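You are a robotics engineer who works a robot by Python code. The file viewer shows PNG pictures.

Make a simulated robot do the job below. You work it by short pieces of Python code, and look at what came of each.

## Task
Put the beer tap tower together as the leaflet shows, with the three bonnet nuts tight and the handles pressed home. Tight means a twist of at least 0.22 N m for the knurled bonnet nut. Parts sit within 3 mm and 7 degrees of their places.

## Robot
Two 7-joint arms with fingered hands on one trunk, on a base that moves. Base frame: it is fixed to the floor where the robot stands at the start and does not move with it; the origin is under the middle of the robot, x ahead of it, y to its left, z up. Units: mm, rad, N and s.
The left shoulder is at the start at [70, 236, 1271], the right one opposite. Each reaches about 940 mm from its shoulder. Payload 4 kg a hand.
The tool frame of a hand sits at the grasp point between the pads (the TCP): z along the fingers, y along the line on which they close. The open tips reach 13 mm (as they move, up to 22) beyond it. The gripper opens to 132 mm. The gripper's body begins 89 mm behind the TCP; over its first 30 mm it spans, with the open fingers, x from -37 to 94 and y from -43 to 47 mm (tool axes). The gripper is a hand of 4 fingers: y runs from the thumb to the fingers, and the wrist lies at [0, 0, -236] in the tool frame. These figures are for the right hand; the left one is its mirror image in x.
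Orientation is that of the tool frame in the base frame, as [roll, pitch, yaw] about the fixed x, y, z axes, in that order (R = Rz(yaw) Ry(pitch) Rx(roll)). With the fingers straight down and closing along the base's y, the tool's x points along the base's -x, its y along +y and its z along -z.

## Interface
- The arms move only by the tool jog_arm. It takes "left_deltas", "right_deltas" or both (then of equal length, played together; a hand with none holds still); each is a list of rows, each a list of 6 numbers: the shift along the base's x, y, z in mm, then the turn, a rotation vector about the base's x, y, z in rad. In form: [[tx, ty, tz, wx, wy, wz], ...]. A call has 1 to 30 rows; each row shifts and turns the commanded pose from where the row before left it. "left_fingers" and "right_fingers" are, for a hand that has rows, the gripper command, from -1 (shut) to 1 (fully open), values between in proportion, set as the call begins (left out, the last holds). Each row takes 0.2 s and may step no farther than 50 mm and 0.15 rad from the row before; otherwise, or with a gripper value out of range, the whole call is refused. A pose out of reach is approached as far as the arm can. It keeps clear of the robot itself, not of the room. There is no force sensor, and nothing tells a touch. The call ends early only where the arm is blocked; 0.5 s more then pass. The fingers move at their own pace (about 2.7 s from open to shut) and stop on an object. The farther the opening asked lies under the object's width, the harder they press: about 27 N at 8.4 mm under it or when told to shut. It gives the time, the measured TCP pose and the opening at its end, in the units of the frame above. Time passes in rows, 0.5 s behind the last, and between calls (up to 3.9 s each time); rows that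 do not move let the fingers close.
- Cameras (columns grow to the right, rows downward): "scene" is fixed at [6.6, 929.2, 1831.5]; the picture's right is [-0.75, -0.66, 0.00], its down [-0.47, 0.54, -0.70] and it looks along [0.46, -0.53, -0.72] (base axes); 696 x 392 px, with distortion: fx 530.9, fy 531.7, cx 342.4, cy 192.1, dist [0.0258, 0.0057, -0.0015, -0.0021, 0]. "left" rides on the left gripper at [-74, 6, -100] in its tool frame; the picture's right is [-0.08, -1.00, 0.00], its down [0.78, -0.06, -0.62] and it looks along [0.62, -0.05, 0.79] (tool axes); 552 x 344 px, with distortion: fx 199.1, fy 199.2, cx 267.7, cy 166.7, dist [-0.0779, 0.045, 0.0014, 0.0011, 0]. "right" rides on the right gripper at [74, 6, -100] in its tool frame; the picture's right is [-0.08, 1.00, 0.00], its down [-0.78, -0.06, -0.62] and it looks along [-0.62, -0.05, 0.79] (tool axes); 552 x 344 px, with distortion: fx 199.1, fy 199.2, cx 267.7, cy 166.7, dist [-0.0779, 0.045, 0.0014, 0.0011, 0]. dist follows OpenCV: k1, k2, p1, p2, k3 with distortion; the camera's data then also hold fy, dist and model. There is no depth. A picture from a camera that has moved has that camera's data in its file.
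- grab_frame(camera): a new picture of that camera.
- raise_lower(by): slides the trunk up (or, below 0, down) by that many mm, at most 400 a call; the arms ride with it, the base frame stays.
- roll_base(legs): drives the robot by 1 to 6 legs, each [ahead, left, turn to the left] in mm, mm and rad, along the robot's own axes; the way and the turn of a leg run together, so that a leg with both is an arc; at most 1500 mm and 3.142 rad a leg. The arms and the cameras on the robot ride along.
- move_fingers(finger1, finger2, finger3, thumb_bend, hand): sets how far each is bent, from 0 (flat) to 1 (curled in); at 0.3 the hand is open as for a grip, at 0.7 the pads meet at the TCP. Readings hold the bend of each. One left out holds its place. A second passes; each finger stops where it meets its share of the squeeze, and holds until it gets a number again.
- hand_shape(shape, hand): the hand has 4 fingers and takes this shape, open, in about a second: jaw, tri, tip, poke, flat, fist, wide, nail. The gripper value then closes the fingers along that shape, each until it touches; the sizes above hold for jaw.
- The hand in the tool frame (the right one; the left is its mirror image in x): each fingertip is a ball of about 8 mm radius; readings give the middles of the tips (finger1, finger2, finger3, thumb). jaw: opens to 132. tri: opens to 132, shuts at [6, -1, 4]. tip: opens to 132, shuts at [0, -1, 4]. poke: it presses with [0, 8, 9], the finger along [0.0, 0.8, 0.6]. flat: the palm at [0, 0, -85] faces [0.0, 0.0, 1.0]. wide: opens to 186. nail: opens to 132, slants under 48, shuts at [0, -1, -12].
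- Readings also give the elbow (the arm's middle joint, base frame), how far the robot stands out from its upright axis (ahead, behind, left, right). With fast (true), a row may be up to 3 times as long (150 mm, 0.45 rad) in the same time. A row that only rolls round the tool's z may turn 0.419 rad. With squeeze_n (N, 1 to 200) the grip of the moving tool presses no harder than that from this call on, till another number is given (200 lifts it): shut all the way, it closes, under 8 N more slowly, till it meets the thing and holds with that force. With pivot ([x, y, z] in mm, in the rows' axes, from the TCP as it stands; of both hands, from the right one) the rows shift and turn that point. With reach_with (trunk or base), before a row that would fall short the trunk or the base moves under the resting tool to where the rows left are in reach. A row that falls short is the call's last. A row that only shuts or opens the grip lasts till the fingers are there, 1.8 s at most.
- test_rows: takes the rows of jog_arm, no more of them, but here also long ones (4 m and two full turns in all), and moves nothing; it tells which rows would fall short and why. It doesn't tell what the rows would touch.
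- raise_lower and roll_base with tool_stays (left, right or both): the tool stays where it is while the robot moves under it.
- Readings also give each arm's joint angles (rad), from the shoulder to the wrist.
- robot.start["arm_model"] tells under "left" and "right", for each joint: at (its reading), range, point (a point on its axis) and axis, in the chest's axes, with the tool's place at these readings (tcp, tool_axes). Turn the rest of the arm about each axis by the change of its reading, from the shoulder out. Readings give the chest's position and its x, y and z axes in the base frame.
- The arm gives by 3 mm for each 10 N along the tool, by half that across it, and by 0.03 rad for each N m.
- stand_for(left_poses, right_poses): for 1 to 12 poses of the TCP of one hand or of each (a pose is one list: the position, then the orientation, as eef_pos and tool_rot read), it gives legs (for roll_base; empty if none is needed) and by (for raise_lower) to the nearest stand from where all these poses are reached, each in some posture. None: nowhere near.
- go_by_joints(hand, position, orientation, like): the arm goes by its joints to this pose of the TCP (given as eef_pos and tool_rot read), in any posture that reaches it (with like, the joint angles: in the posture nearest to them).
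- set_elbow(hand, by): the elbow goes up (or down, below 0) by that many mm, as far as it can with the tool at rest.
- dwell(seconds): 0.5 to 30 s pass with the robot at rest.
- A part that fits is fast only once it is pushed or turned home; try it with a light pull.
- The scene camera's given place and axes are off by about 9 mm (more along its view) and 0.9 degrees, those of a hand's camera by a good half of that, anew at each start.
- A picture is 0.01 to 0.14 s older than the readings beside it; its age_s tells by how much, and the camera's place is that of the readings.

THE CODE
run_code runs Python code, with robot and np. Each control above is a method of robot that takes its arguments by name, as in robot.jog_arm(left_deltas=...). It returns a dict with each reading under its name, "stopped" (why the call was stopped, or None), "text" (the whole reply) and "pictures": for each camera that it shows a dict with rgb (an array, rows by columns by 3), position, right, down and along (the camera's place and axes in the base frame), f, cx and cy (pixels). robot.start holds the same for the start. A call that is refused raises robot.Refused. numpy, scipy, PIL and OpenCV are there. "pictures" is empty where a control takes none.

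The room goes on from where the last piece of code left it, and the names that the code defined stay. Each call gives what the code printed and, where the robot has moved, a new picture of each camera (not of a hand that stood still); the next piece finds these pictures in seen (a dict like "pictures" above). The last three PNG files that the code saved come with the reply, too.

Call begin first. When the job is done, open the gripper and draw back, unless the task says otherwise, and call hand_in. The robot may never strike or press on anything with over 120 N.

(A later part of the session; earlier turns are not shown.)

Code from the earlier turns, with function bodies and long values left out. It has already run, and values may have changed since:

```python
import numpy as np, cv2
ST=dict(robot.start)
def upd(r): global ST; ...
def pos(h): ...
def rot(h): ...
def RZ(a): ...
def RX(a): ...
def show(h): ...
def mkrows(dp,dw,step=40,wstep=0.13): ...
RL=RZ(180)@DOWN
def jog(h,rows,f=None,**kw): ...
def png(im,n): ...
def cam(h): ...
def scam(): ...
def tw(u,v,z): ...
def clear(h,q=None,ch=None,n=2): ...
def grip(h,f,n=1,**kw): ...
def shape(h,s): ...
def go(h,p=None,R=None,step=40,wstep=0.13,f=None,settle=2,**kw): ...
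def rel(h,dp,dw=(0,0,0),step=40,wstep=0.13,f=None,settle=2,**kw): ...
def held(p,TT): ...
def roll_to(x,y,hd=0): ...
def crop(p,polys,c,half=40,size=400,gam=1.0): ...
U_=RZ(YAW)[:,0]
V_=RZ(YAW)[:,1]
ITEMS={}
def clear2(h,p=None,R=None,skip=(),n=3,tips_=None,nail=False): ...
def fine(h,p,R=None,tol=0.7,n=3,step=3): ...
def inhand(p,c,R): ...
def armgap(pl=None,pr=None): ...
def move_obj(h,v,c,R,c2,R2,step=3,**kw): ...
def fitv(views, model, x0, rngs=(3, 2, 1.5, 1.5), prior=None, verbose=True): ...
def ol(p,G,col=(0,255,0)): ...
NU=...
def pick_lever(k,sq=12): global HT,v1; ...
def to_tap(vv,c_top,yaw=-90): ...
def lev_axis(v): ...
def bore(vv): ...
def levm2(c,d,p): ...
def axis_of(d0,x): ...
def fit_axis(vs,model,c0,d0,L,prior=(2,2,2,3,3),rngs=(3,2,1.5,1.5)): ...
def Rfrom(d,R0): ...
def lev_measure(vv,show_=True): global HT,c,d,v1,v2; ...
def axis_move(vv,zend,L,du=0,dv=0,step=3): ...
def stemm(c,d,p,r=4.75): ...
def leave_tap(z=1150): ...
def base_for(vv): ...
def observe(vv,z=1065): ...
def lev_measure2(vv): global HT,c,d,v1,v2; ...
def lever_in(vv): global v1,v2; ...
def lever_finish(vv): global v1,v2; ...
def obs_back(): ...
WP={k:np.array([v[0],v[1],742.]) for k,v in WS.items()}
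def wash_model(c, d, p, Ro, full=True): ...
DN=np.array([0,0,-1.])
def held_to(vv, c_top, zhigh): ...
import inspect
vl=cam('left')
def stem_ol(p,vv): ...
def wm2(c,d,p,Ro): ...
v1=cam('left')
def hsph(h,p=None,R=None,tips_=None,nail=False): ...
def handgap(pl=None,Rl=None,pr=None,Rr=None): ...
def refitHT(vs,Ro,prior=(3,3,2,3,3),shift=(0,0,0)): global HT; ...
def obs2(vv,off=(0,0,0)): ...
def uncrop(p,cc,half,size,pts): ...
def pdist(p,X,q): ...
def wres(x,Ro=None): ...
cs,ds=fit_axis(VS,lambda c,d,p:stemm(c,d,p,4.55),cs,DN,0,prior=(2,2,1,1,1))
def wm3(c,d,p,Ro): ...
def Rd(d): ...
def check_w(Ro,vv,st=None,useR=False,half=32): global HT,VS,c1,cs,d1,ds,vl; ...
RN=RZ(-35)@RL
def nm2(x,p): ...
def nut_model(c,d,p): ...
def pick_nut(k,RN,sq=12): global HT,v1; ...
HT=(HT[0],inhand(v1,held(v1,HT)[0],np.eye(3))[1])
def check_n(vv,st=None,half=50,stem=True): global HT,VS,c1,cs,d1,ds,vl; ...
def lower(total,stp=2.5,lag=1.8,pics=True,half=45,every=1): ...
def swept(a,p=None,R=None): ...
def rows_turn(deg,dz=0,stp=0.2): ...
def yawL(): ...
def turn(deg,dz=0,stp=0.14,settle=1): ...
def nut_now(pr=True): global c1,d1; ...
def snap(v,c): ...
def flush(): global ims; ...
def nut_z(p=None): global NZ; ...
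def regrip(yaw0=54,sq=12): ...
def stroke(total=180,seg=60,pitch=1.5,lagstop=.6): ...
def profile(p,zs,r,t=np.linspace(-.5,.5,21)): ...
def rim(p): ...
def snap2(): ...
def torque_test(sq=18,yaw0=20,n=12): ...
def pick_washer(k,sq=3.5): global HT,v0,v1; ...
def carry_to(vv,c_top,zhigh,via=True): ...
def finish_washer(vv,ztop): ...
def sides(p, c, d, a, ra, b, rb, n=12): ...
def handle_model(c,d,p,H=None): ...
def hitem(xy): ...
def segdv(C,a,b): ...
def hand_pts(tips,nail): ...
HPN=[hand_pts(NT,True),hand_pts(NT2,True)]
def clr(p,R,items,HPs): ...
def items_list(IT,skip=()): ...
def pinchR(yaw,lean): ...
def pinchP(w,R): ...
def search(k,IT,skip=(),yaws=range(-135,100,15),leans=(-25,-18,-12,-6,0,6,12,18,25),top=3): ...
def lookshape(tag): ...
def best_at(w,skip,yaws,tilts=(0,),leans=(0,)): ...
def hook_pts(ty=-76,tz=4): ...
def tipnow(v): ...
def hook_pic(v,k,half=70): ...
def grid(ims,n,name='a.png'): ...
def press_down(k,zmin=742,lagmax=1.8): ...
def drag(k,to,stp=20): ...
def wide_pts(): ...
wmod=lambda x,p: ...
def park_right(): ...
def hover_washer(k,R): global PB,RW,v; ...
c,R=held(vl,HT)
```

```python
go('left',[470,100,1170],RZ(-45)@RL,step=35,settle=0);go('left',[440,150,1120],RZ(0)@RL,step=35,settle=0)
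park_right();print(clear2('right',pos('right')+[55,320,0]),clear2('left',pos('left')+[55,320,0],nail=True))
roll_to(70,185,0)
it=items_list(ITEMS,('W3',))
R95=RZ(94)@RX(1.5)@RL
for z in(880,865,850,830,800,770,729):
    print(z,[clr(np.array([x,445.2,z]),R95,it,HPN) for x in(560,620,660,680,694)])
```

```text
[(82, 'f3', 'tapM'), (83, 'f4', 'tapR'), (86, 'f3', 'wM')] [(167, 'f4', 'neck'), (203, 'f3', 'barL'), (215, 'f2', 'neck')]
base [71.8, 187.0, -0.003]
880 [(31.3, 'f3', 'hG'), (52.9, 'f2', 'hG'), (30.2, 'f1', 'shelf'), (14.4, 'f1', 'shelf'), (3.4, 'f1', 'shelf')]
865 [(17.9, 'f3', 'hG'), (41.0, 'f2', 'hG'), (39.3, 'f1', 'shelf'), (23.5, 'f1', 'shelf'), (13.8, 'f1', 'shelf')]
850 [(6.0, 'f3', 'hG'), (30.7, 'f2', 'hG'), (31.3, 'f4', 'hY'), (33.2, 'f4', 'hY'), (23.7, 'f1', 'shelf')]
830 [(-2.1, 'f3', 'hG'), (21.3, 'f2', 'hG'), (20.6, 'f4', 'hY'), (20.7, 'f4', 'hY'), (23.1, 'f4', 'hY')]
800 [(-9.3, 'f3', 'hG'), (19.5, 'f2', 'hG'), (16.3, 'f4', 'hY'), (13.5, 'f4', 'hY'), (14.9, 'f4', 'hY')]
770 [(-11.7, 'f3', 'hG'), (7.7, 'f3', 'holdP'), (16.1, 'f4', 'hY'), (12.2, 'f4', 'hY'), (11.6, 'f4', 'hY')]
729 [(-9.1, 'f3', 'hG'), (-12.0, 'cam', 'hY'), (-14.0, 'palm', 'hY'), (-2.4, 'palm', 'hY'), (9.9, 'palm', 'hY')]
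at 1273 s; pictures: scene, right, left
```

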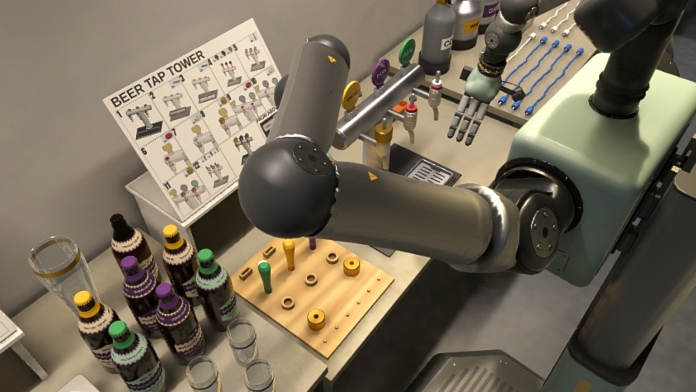

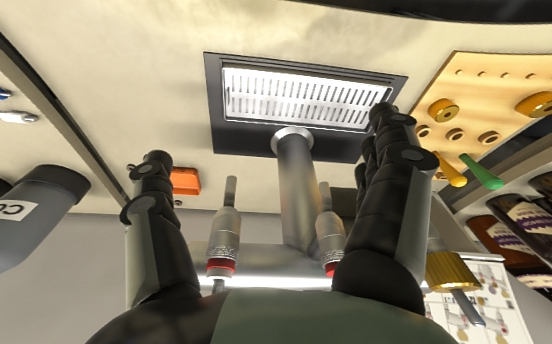

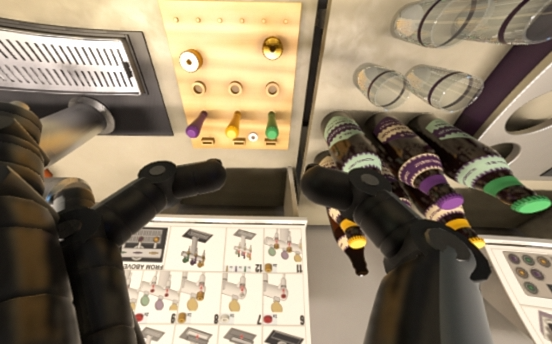

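```python
go('left',[490,430,950],R95,step=30,settle=0);show('left')
RW=R95;PB=np.r_[WP['W3'][:2],743.5]-RW@[0,-1.3,-11.5]
P=[[560,445,888],[660,445,866],np.r_[PB[:2],835],np.r_[PB[:2],727]];q=pos('left');rows=[]
for t in P: rows.append(list(map(float,np.r_[np.array(t)-q,0,0,0])));q=np.array(t)
r=robot.test_rows(left_deltas=rows);print(r['text'])
if r['text'].startswith('every'):
    for t in P[:3]: go('left',t,RW,step=18,settle=0)
    a=fine('left',PB+[0,0,65],RW,step=10,n=1)
    x=fitv([a],wmod,WP['W3'][:2],prior=[2,2]);print(x-WP['W3'][:2]);show('left');print(clear('left'))
    grid([crop(a,ol(a,wmod(x,a)),WP['W3'],70,500),crop(scam(),[],WP['W3']+[0,0,90],60,500)],2)
```

```text
left pos [491.3 433.4 950.1] rot [-178.8    0.1   94.3] gap 36.5 q [2.051, 0.862, -2.196, 2.206, -1.194, 0.122, 2.913] elb [367.4, 669.2, 1364.3] t 1276.1
every row is in reach
left fingertips at the last pose, as now bent (base frame): [[798.0, 431.0, 737.0], [720.0, 448.0, 736.0], [795.0, 477.0, 737.0], [666.0, 444.0, 739.0]]
fit [692.77, 445.12] n 82 med 0.08
[-0.2 -0.1]
left pos [693.6 445.6 799.3] rot [-178.6    0.2   94.2] gap 36.5 q [1.529, 0.456, -2.117, 1.11, -1.052, 0.223, 2.365] elb [465.4, 548.1, 1249.3] t 1281.9
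[(30, 'palm', 'shelf'), (40, 'flange', 'shelf')]
at 1282 s; pictures: scene, left, a.png
```

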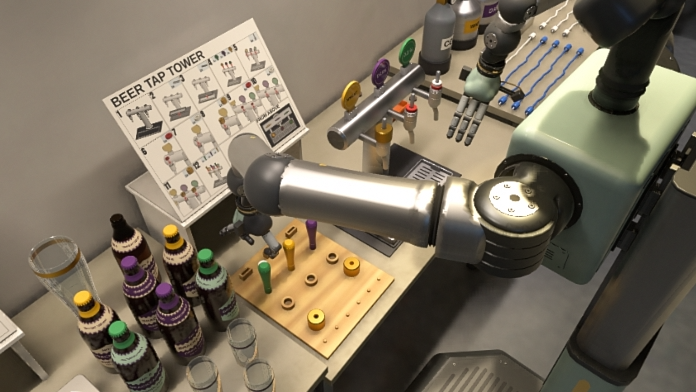

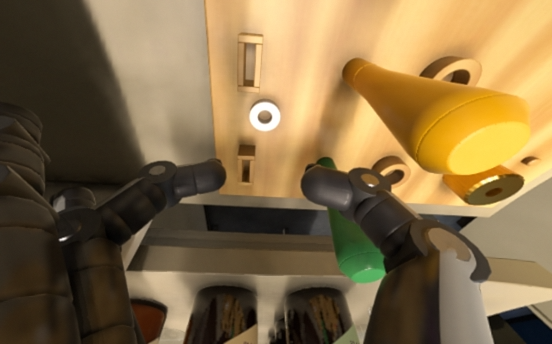

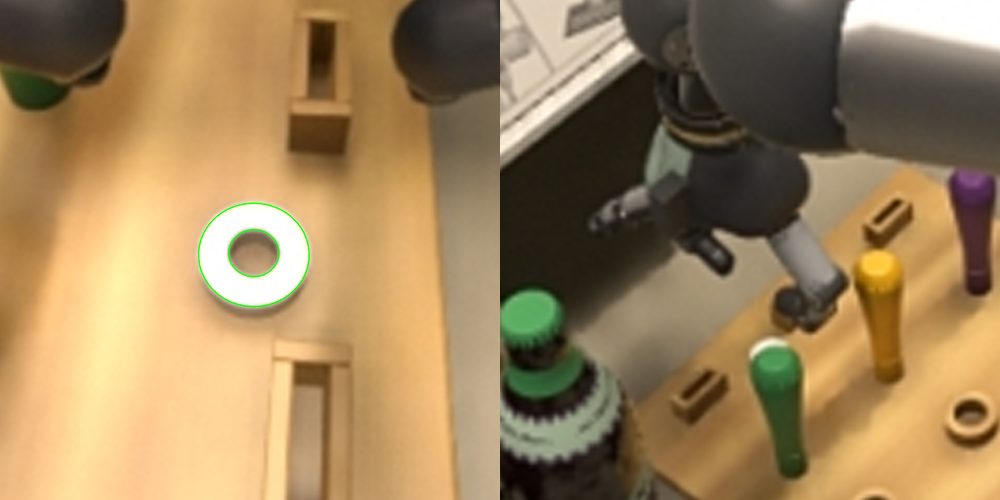

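```python
b=fine('left',PB+[0,0,22],RW,step=8)
x=fitv([a,b],wmod,WP['W3'][:2],prior=[2,2]);WP['W3'][:2]=x;PB=np.r_[x,743.5]-RW@[0,-1.3,-11.5]
png(crop(scam(),[],WP['W3']+[0,0,70],60,500),'b.png')
pick_washer('W3',3)
```

```text
fit [692.6, 445.09] n 162 med 0.18
[(735.1, -0.3), (733.4, -0.5), (731.2, -1.2), (730.1, -0.7), (729.6, 0.3), (729.4, 1.6), (729.0, 2.6)]
left pos [693.4 446.7 728.2] rot [-178.4    0.1   94.3] gap 22.8 q [1.389, 0.379, -2.124, 0.922, -0.979, 0.23, 2.302] elb [467.4, 526.2, 1193.9] t 1293.0
[[-23.3, 102.8, -12.8], [0.5, 16.5, -11.5], [22.5, 103.4, -12.7], [-0.2, -21.0, -12.3]]
left pos [691.9 446.9 751.3] rot [-178.4    0.1   94.2] gap 19.9 q [1.45, 0.41, -2.14, 1.007, -0.997, 0.234, 2.339] elb [465.9, 532.8, 1212.0] t 1294.4
[[-22.7, 92.0, -4.2], [0.0, 17.1, -10.8], [23.4, 90.9, -2.8], [-0.1, -20.3, -13.2]]
fit [-1.18, -0.3, -0.29, -0.78, 1.29] n 108 med 0.1
end [145.8 418.7 757.1] tilt u,v [-0.8  1.3]
HT [ -2.4  -2.  -13.1]
at 1294 s; pictures: scene, left, b.png, a.png
```

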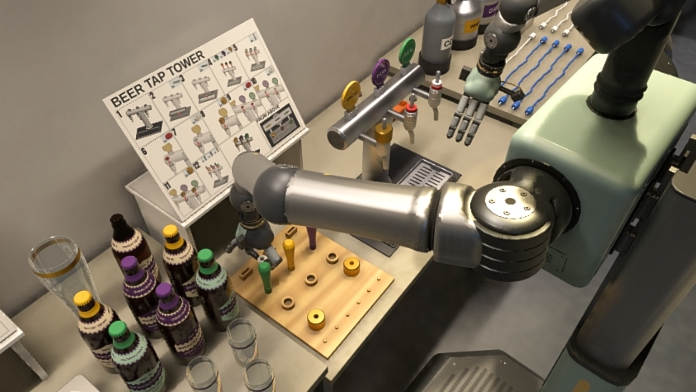

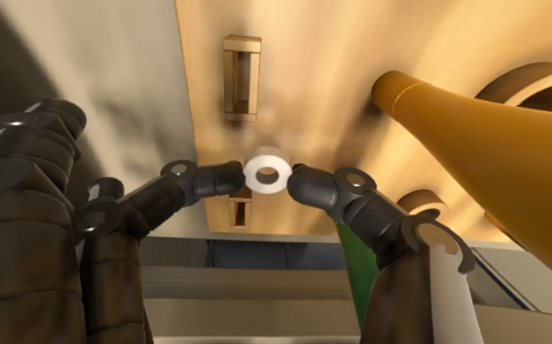

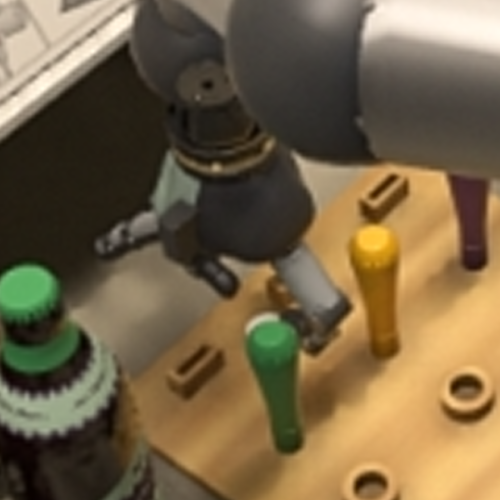

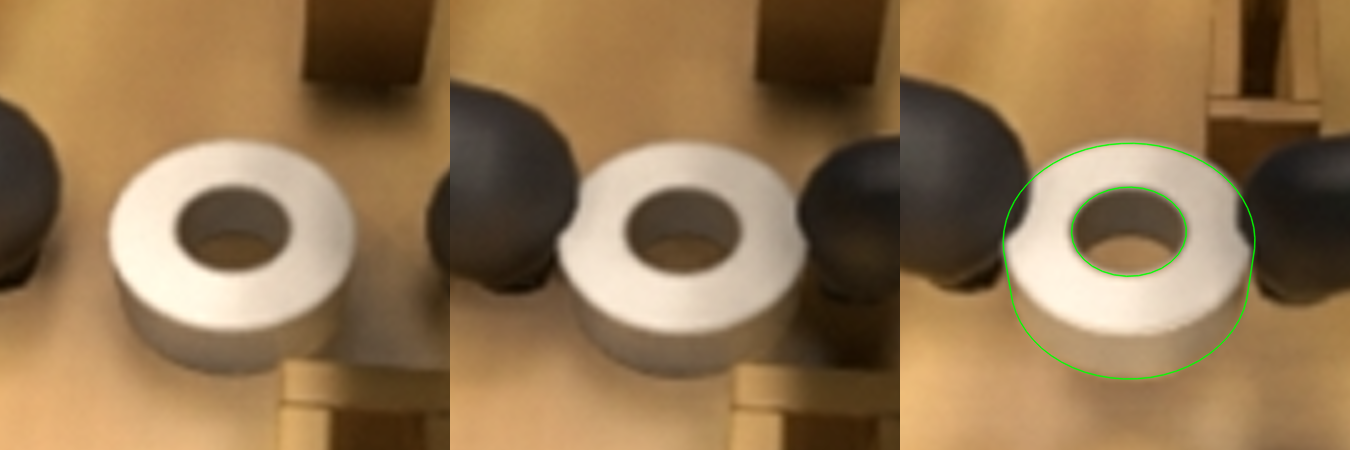

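```python
ITEMS.pop('W3')
Rd2=RZ(-75)@RL;print(clr(np.array([482,402,729.]),Rd2,items_list(ITEMS),HPN))
rows=[];q=pos('left');dw=np.array([0,0,np.radians(-169.)])
for i,t in enumerate([[693,445.5,835],[660,445,866],[560,445,886],[482,402,860]]):
    rows+=mkrows(np.array(t,float)-q,np.zeros(3),32,.12);q=np.array(t,float)
jog('left',rows+rows_turn(-169,0,.14)*0)
Rz=rot('left')[:,2];n=8;jog('left',[list(map(float,np.r_[0,0,0,Rz*np.radians(169.)/n]))]*n)
go('left',[482,402,745],Rd2,step=25,settle=1);v=cam('left')
c,R=held(v,HT);c1,d1=fit_axis([v],lambda c,d,p:wm3(c,d,p,12.1),c,-R[:,2],8,prior=(3,3,3,6,6),rngs=(3,3,2,2,1.5,1.5));print(c1,ST['left_finger_gap'])
png(crop(v,ol(v,wash_model(c1,d1,v,12.1)),c1,60,500),'a.png');show('left')
```

```text
(8.1, 'f2', 'peg2')
fit [0.2, -0.84, -1.83, -1.89, -2.18] n 108 med 0.15
end [-63.1 390.2 749.6] tilt u,v [-2.7 -3.6]
[485.1 404.3 757.6] 19.8
left pos [485.  401.3 746.3] rot [179.8  -0.1 -75.2] gap 19.8 q [1.461, 0.702, -2.171, 1.902, -0.948, -0.286, -0.176] elb [419.3, 623.0, 1224.5] t 1301.0
at 1301 s; pictures: scene, left, a.png
```

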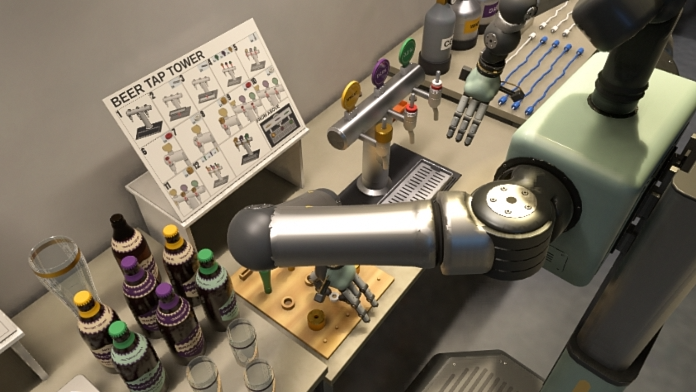

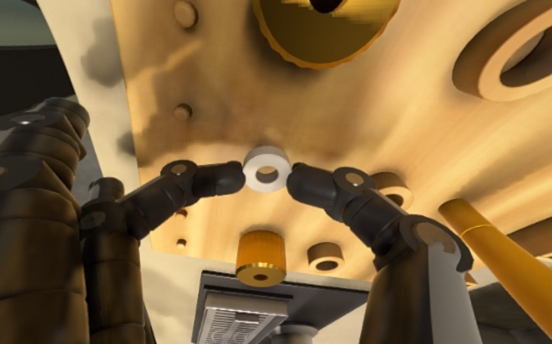

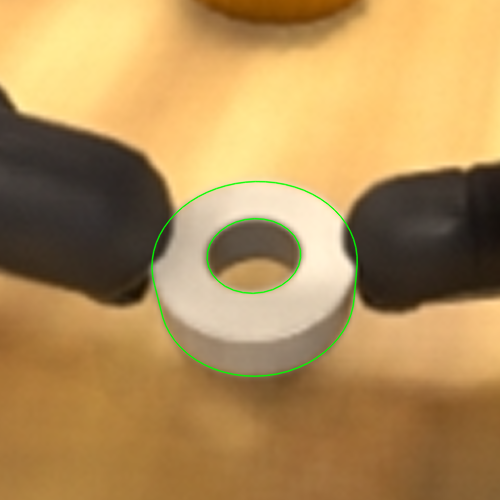

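```python
rel('left',[0,0,-15],step=4,settle=1)
grip('left',-0.45,3,squeeze_n=20);v=fine('left',pos('left')+[0,0,30],step=8,n=1)
x=fitv([v],wmod,c1[:2],prior=[4,4],rngs=(4,3,2,1.5));WP['W3'][:2]=x
png(crop(v,ol(v,wmod(x,v)),WP['W3'],60,500),'b.png')
go('left',[480,420,880],step=25,settle=0);go('left',[470,520,1050],step=35,settle=0)
roll_to(20,-13,0)
obs2(0,(0,-16,-3));show('right')
print(best_at(WP['W3'],('W3',),range(-120,-40,3),(0,)))
```

```text
fit [482.78, 405.34] n 82 med 0.16
base [19.6, -14.9, -0.004]
pred gap (298, 'f3', 'f3') [(80, 'f4', 'tapR')]
(298, 'f3', 'f3')
right pos [ 467.5 -100.  1056. ] rot [-179.9   27.8 -152.8] gap 131.8 q [2.091, 0.653, -1.864, 2.447, -1.152, -0.185, 1.306] elb [352.0, -440.1, 1412.7] t 1314.1
((8.4, 'f2', 'peg2'), -72, 0, 0)
at 1314 s; pictures: scene, right, left, b.png
```

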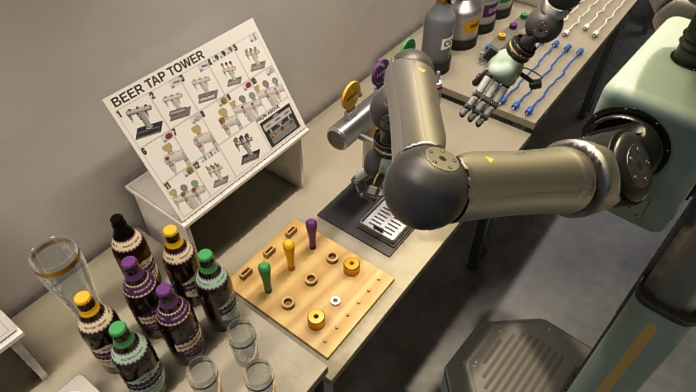

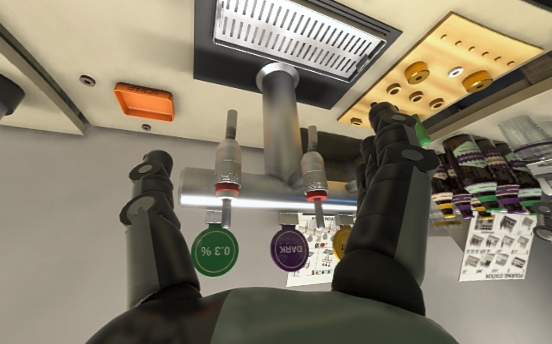

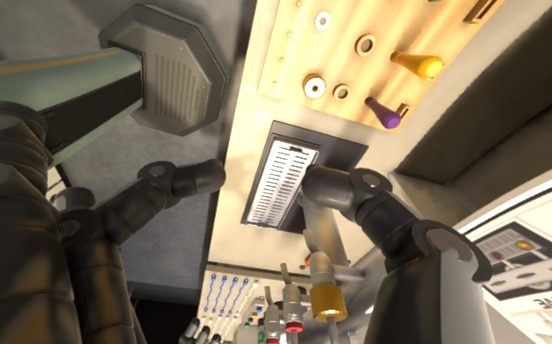

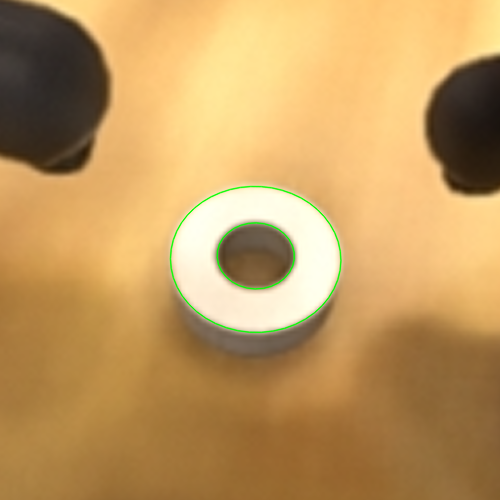

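```python
go('left',[470,390,950],RZ(-72)@RL,step=35,settle=0)
hover_washer('W3',RZ(-72)@RX(1)@RL);show('left')
pick_washer('W3',3)
```

```text
fit [481.91, 404.83] n 82 med 0.13
shift [-0.9 -0.5]
left pos [482.1 403.9 754.5] rot [-179.     0.2  -72.2] gap 37.1 q [1.499, 1.073, -2.147, 1.653, -0.923, -0.103, -0.696] elb [278.6, 512.1, 1241.3] t 1321.3
[(735.3, 1.2), (733.9, 1.3), (731.3, 0.2), (730.9, 1.3), (730.0, 1.9), (728.9, 2.2)]
left pos [482.6 403.7 728.7] rot [-179.    -0.5  -71.7] gap 21.3 q [1.435, 1.042, -2.145, 1.595, -0.86, -0.094, -0.709] elb [282.8, 505.3, 1224.4] t 1328.8
[[-23.4, 98.0, -8.1], [-0.1, 16.0, -12.3], [23.3, 98.0, -8.8], [0.9, -20.4, -12.8]]
left pos [481.  404.1 754.3] rot [-178.9   -0.4  -71.7] gap 19.1 q [1.496, 1.075, -2.15, 1.648, -0.909, -0.094, -0.695] elb [276.6, 513.4, 1239.1] t 1330.1
[[-22.8, 91.4, -3.1], [0.4, 16.6, -10.8], [23.0, 91.1, -3.3], [0.9, -20.4, -12.8]]
fit [0.96, 0.37, -1.14, 1.52, -1.41] n 111 med 0.12
end [-64.4 392.  758.3] tilt u,v [ 1.5 -1.5]
HT [ -0.6  -2.1 -12.2]
at 1330 s; pictures: scene, left, a.png
```

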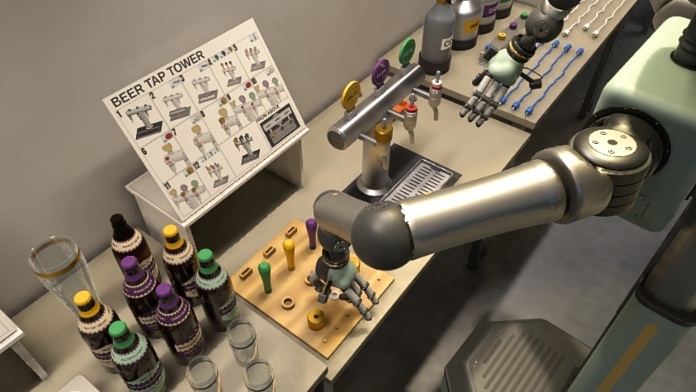

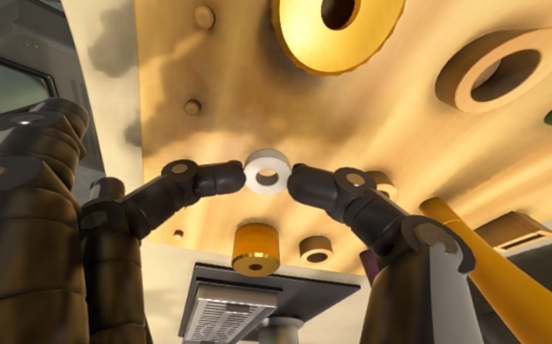

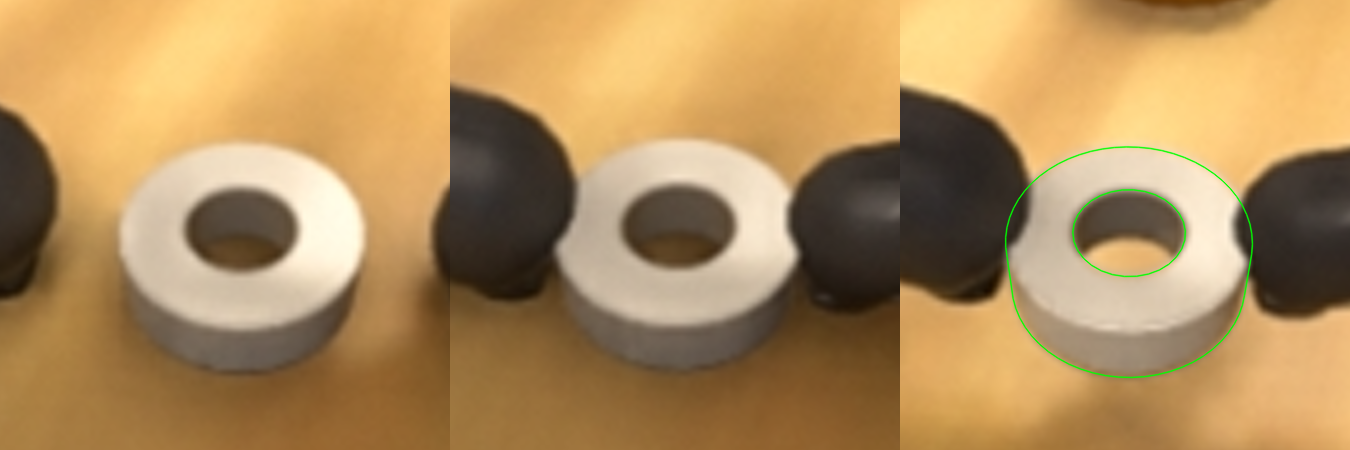

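```python
carry_to(0,tw(-.5,-.5,1102),1160)
check_w(12.1,0)
```

```text
pred (22, 'f3', 'f3')
left pos [ 569.7   17.1 1089.4] rot [179.9   1.5 -86.8] gap 17.3 q [2.213, 0.113, -2.121, 1.539, -1.157, 0.644, -0.138] elb [378.0, 232.4, 1468.2] t 1337.1
(23, 'f3', 'f3')
fit [0.28, -0.41, -1.72, -2.02, -0.91] n 110 med 0.19
end [   0.     0.1 1091.6] tilt u,v [-2.1 -0.7]
fit [-0.87, -1.33] n 72 med 0.2
stem top [  -1.4   -1.3 1087. ] washer end - stem [1.5 1.4 4.6]
at 1337 s; pictures: scene, left, a.png
```

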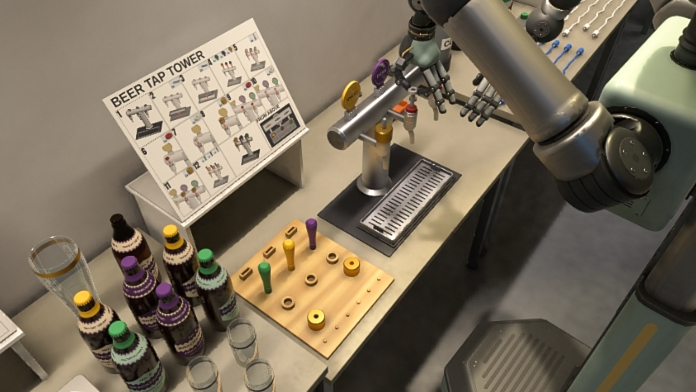

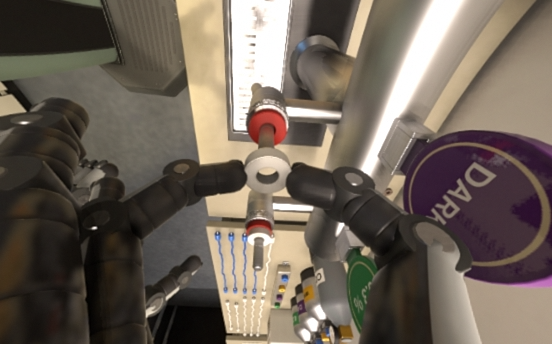

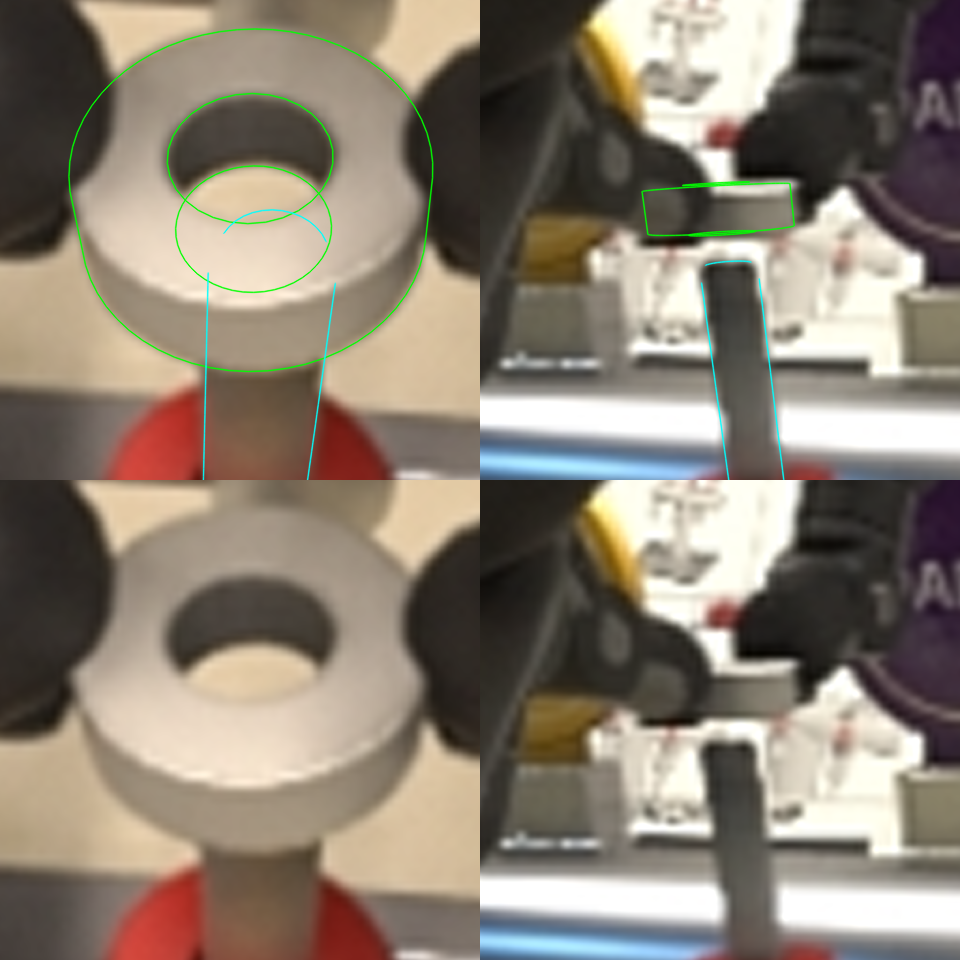

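```python
rel('left',-U_*1.2-V_*.5+[0,0,-2.5],step=3,settle=1)
check_w(12.1,0,st=tw(-1,-.6,1087));print(armgap())
```

```text
fit [0.01, -0.02, -0.01, -0.19, -0.03] n 110 med 0.18
end [  -2.    -0.5 1090. ] tilt u,v [-2.3 -0.7]
fit [-0.85, -1.1] n 69 med 0.18
stem top [  -1.9   -1.6 1087. ] washer end - stem [-0.1  1.1  3. ]
(21, 'f3', 'f3')
at 1338 s; pictures: scene, a.png
```

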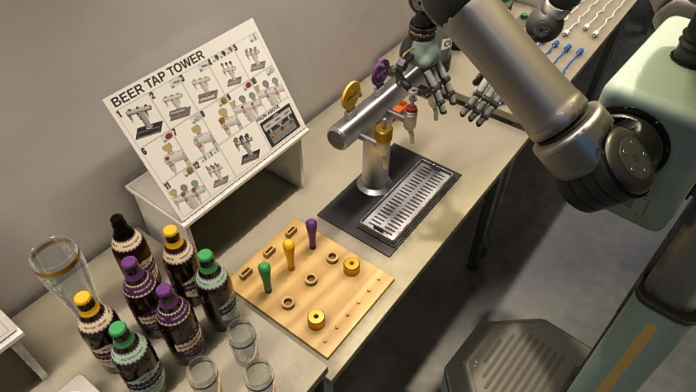

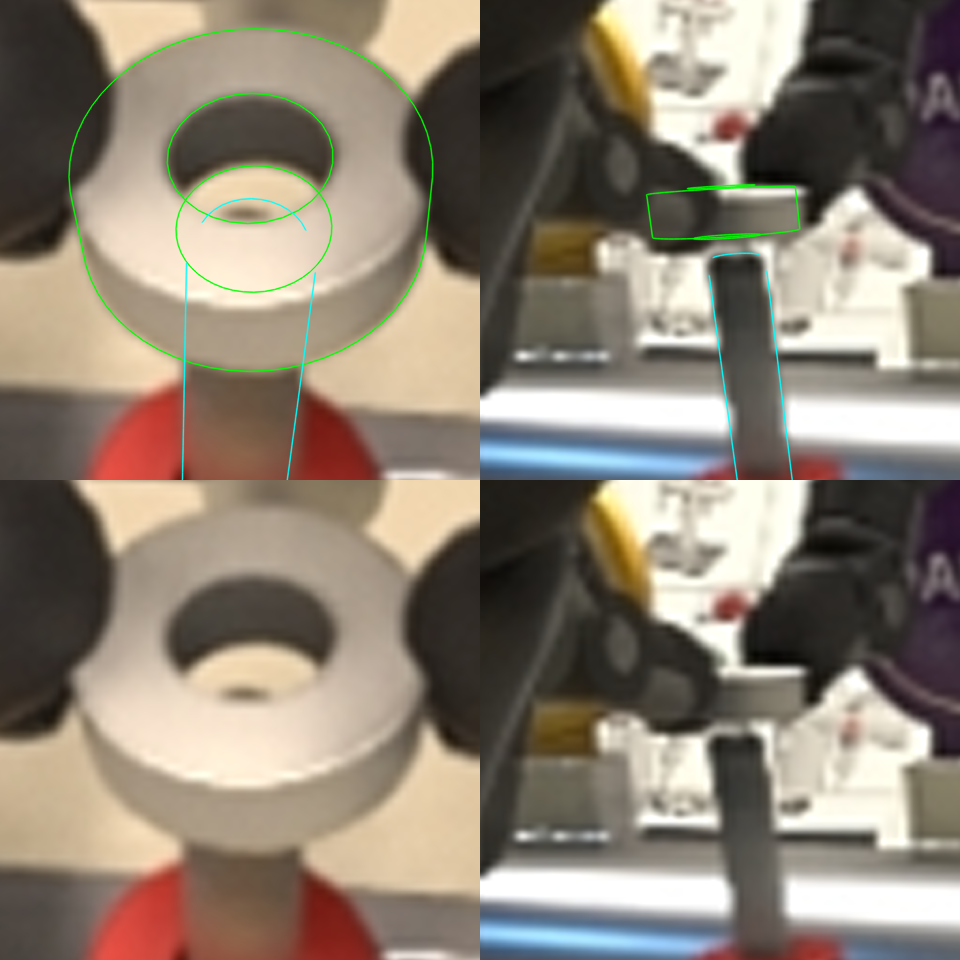

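```python
rel('left',U_*.5+[0,0,-1],step=2,settle=0)
l=lower(10,stp=2.5,lag=3,half=32);print(armgap(),ST['left_finger_gap'])
```

```text
[(1094.1, -1.0), (1091.3, -1.2), (1089.5, -0.6), (1086.7, -0.9)] [   0.6   -1.4 1086.7]
(18, 'f3', 'f3') 17.9
at 1341 s; pictures: scene, left, a.png
```

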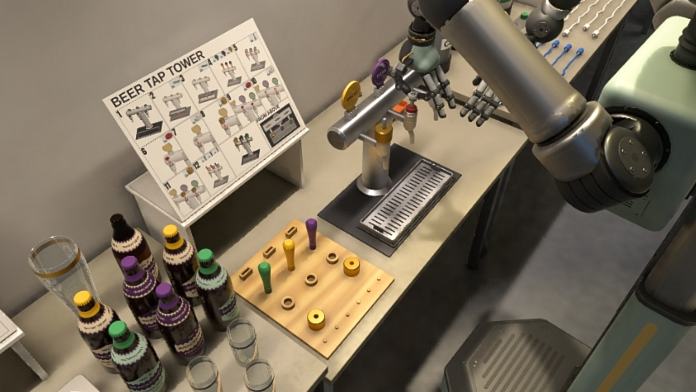

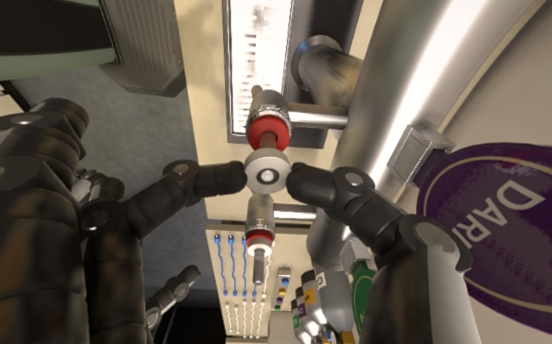

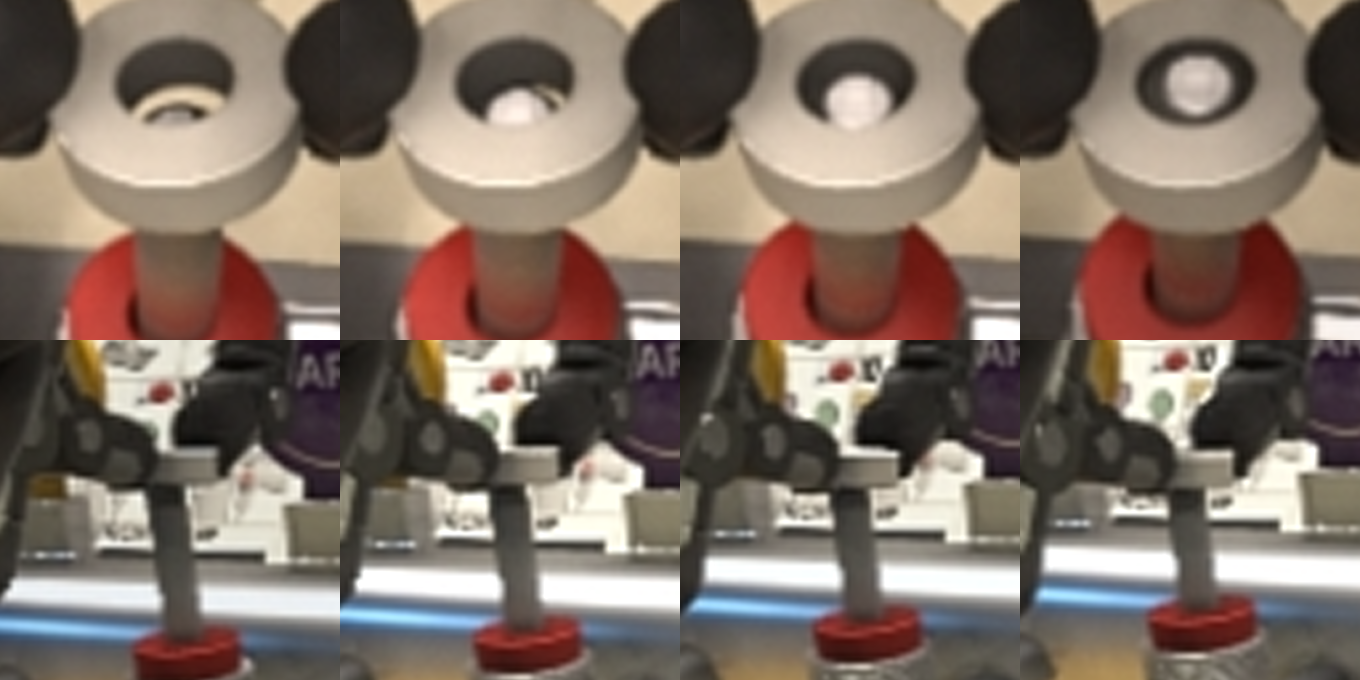

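```python
finish_washer(0,1056.6)
```

```text
(42, 'f3', 'f3')
[  -0.6   -0.3 1060.6]
[  -0.     2.4 1057.1]
pred gap (60, 'f3', 'f3') [(76, 'f4', 'tapR')]
(62, 'f3', 'f3')
at 1353 s; pictures: scene, left, a.png
```

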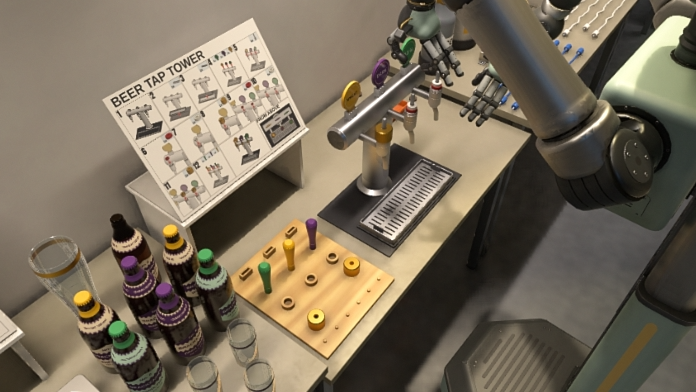

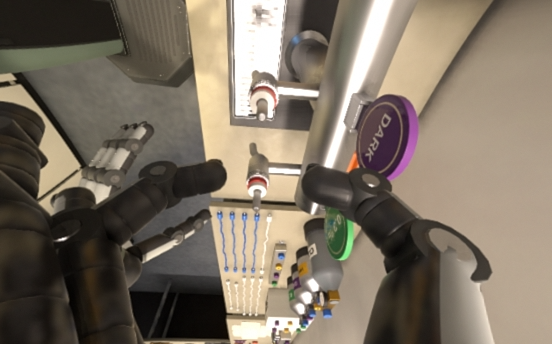

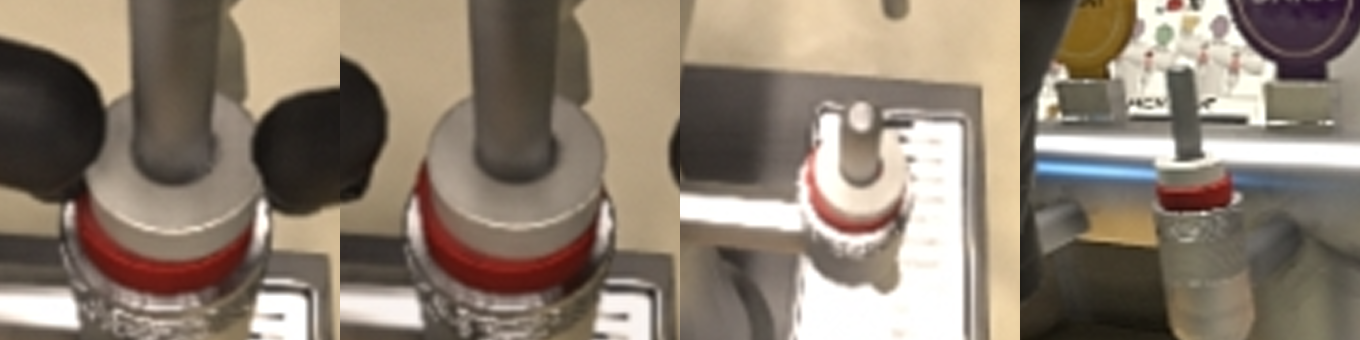

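```python
go('left',[510,200,1170],RZ(-70)@RL,step=35,settle=0)
shape('left','jaw');grip('left',-0.15,2,squeeze_n=12);print(ST['left_fingertips'],ST['left_finger_gap'])
def fetch_nut(k,yaw):
    global RN
    RN=RZ(yaw)@RL;print(clear2('left',np.r_[NU[k][:2],757],RN,skip=('nut%d'%k,),n=2))
    go('left',[480,330,1100],RN,step=35,settle=0);go('left',np.r_[NU[k][:2],900],RN,step=35,settle=0)
    va=fine('left',np.r_[NU[k][:2],830],RN,step=25,n=1)
    vc=fine('left',np.r_[NU[k][:2],792],RN,step=12)
    x=fitv([va,vc],lambda x,p:nut_model(np.r_[x,763.7],DN,p),NU[k][:2],prior=[2,2]);NU[k][:3]=np.r_[x,763.7]
    grid([crop(p,ol(p,nut_model(NU[k][:3],DN,p)),NU[k][:3],70,450) for p in(va,vc)],2,'b.png');show('left');print(clear('left'))
fetch_nut(0,-75)
```

```text
[[-22.7, 35.4, 5.2], [0.1, 36.2, 4.8], [22.9, 36.1, 5.1], [-0.1, -38.0, 4.1]] 56.6
[(6, 'f1', 'peg5'), (7, 'f2', 'peg4')]
fit [477.65, 476.16] n 205 med 0.47
left pos [477.  475.7 793.5] rot [179.9   0.3 -74.8] gap 56.6 q [1.595, 1.183, -2.166, 1.574, -1.004, 0.0, -0.916] elb [245.3, 530.9, 1263.5] t 1366.9
[(117, 'cam', 'bottle'), (120, 'palm', 'bottle')]
at 1367 s; pictures: scene, left, b.png
```

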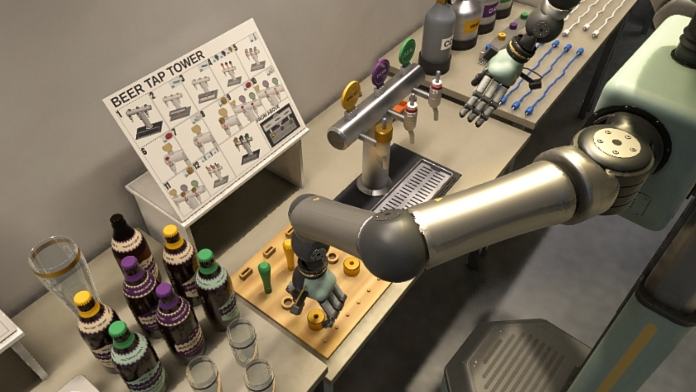

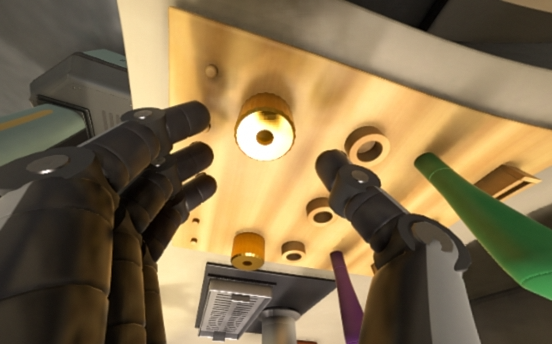

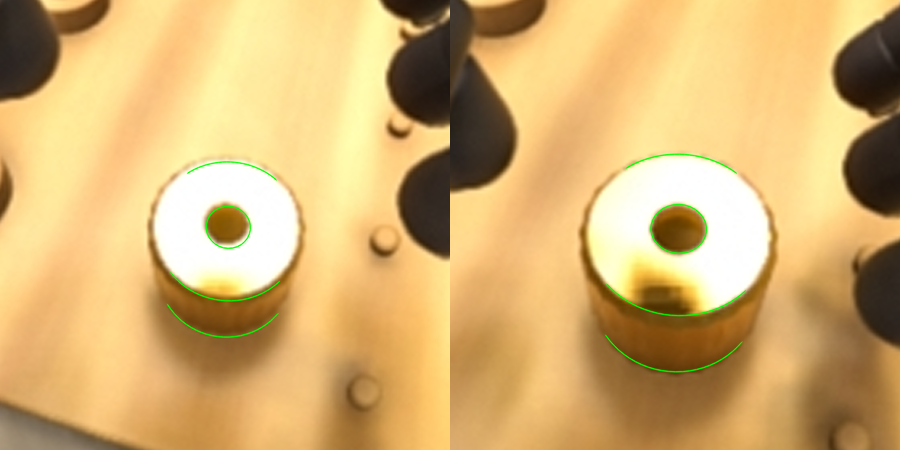

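```python
pick_nut(0,RN);ITEMS.pop('nut0')
c,R=held(v1,HT);tilt=np.degrees(np.arccos(R[2,2]));print('tilt',tilt)
if 24<ST['left_finger_gap']<34 and tilt<6:
    HT=(HT[0],inhand(v1,c,np.eye(3))[1])
    carry_to(0,tw(0,0,1126),1175)
    exec(inspect.getsource(check_n).replace('4.55','4.8'))
    check_n(0,half=60)
```

```text
left pos [478.  475.2 756.2] rot [179.9  -0.1 -75.5] gap 31.3 q [1.501, 1.141, -2.169, 1.508, -0.906, 0.01, -0.935] elb [257.2, 524.4, 1244.6] t 1371.7
[[-23.1, 15.7, 4.7], [-0.1, 27.7, 5.7], [22.9, 15.5, 4.0], [-0.4, -30.5, 3.6]]
left pos [477.  475.6 795.4] rot [179.9  -0.1 -75.5] gap 6.2 q [1.587, 1.197, -2.138, 1.576, -1.014, 0.003, -0.935] elb [243.8, 534.2, 1258.7] t 1373.6
[[-22.9, 4.1, 4.8], [-0.1, 13.0, 5.1], [23.0, 4.3, 4.8], [0.4, -16.5, 2.2]]
fit [1.65, -0.05, 0.01, 6.68, 0.3] n 46 med 0.28
end [-60.7 463.6 772.2] tilt u,v [ 6.7 -0.1]
HT [ 0.2 -1.6 -7. ]
tilt 6.69992031859545
at 1374 s; pictures: scene, left, a.png
```

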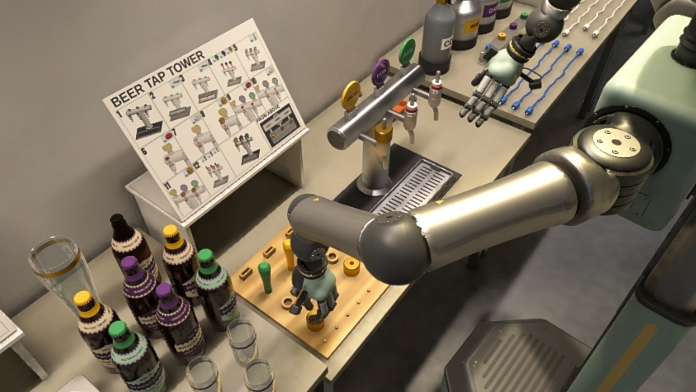

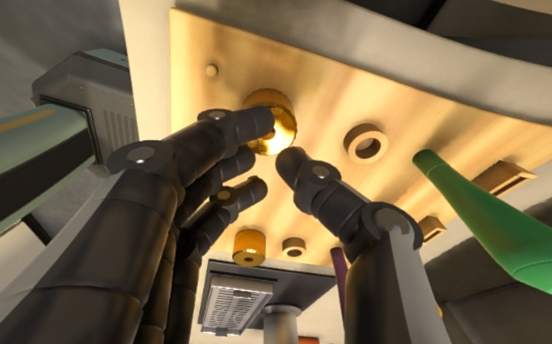

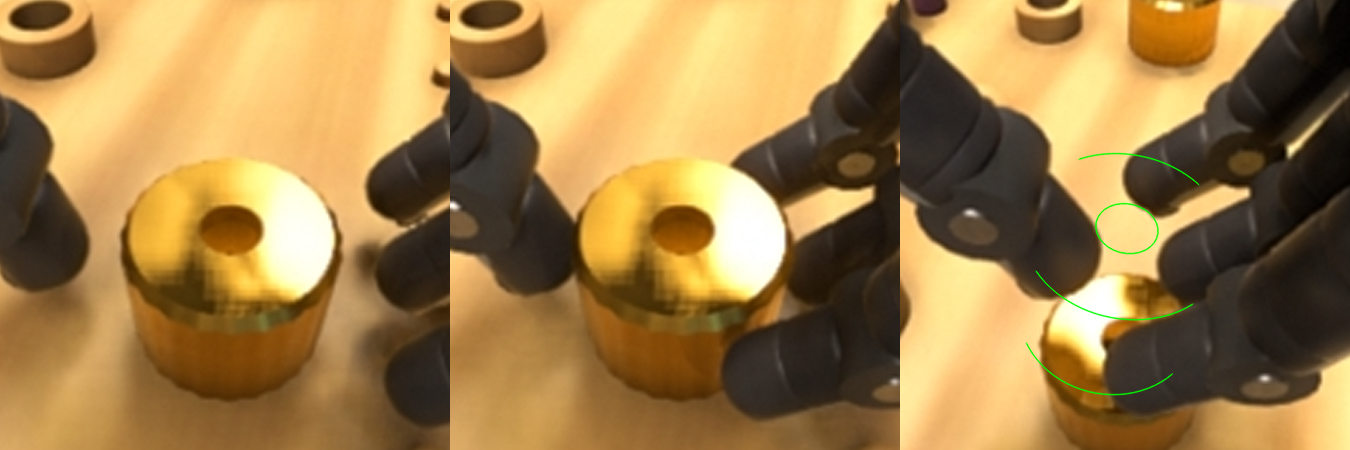

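```python
grip('left',-0.15,3,squeeze_n=15)
vc=fine('left',np.r_[NU[0][:2],792],RN,step=12)
x=fitv([vc],lambda x,p:nut_model(np.r_[x,763.7],DN,p),NU[0][:2],prior=[3,3],rngs=(4,3,2,1.5));NU[0][:3]=np.r_[x,763.7]
def pick_nut(k,RN,sq=15):
    global HT,v1
    P=np.r_[NU[k][:2],NU[k][2]-8]+RN@[0,1.2,0]
    v0=fine('left',P,RN,step=8,tol=.8)
    grip('left',-1,3,squeeze_n=sq);print(ST['left_fingertips']);upd(robot.dwell(seconds=1.5));show('left');print(ST['left_fingertips'])
    vv=cam('left');HT=inhand(vv,NU[k][:3],np.eye(3))
    rel('left',[0,0,6],step=2);v1=cam('left');show('left');print(ST['left_fingertips'])
    c,R=held(v1,HT);c1,d1=fit_axis([v1],nut_model,c,-R[:,2],30,prior=(3,3,2,4,4),rngs=(4,3,2,1.5,1.5))
    HT=inhand(v1,c1,Rd(d1));print('HT',HT[0])
    grid([crop(p,ol(p,nut_model(held(p,HT)[0],-held(p,HT)[1][:,2],p)) if p is v1 else [],held(p,HT)[0],80,450) for p in(v0,vv,v1)],3)
pick_nut(0,RN)
```

```text
fit [478.81, 478.82] n 105 med 0.21
[[-22.5, 12.7, 6.3], [-0.2, 27.0, 5.9], [23.4, 14.1, 5.7], [-0.1, -29.9, 3.5]]
left pos [478.4 477.8 755.4] rot [-179.9    0.1  -75. ] gap 27.2 q [1.484, 1.147, -2.143, 1.501, -0.915, 0.002, -0.941] elb [254.7, 528.0, 1242.7] t 1383.3
[[-22.5, 12.1, 4.1], [-0.1, 23.8, 5.0], [23.0, 8.6, 5.3], [-0.3, -29.1, 2.5]]
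left pos [478.1 477.4 762.7] rot [-179.9    0.1  -75. ] gap 26.9 q [1.497, 1.157, -2.14, 1.515, -0.932, -0.002, -0.941] elb [253.1, 528.0, 1246.5] t 1384.6
[[-22.5, 12.1, 4.1], [-0.1, 23.8, 5.0], [23.0, 8.6, 5.3], [-0.3, -29.1, 2.5]]
fit [0.78, 0.78, 0.14, 0.76, 1.1] n 100 med 0.16
end [-63.  466.9 740.6] tilt u,v [0.8 1. ]
HT [ 0.1 -2.  -7.9]
at 1385 s; pictures: scene, left, a.png
```

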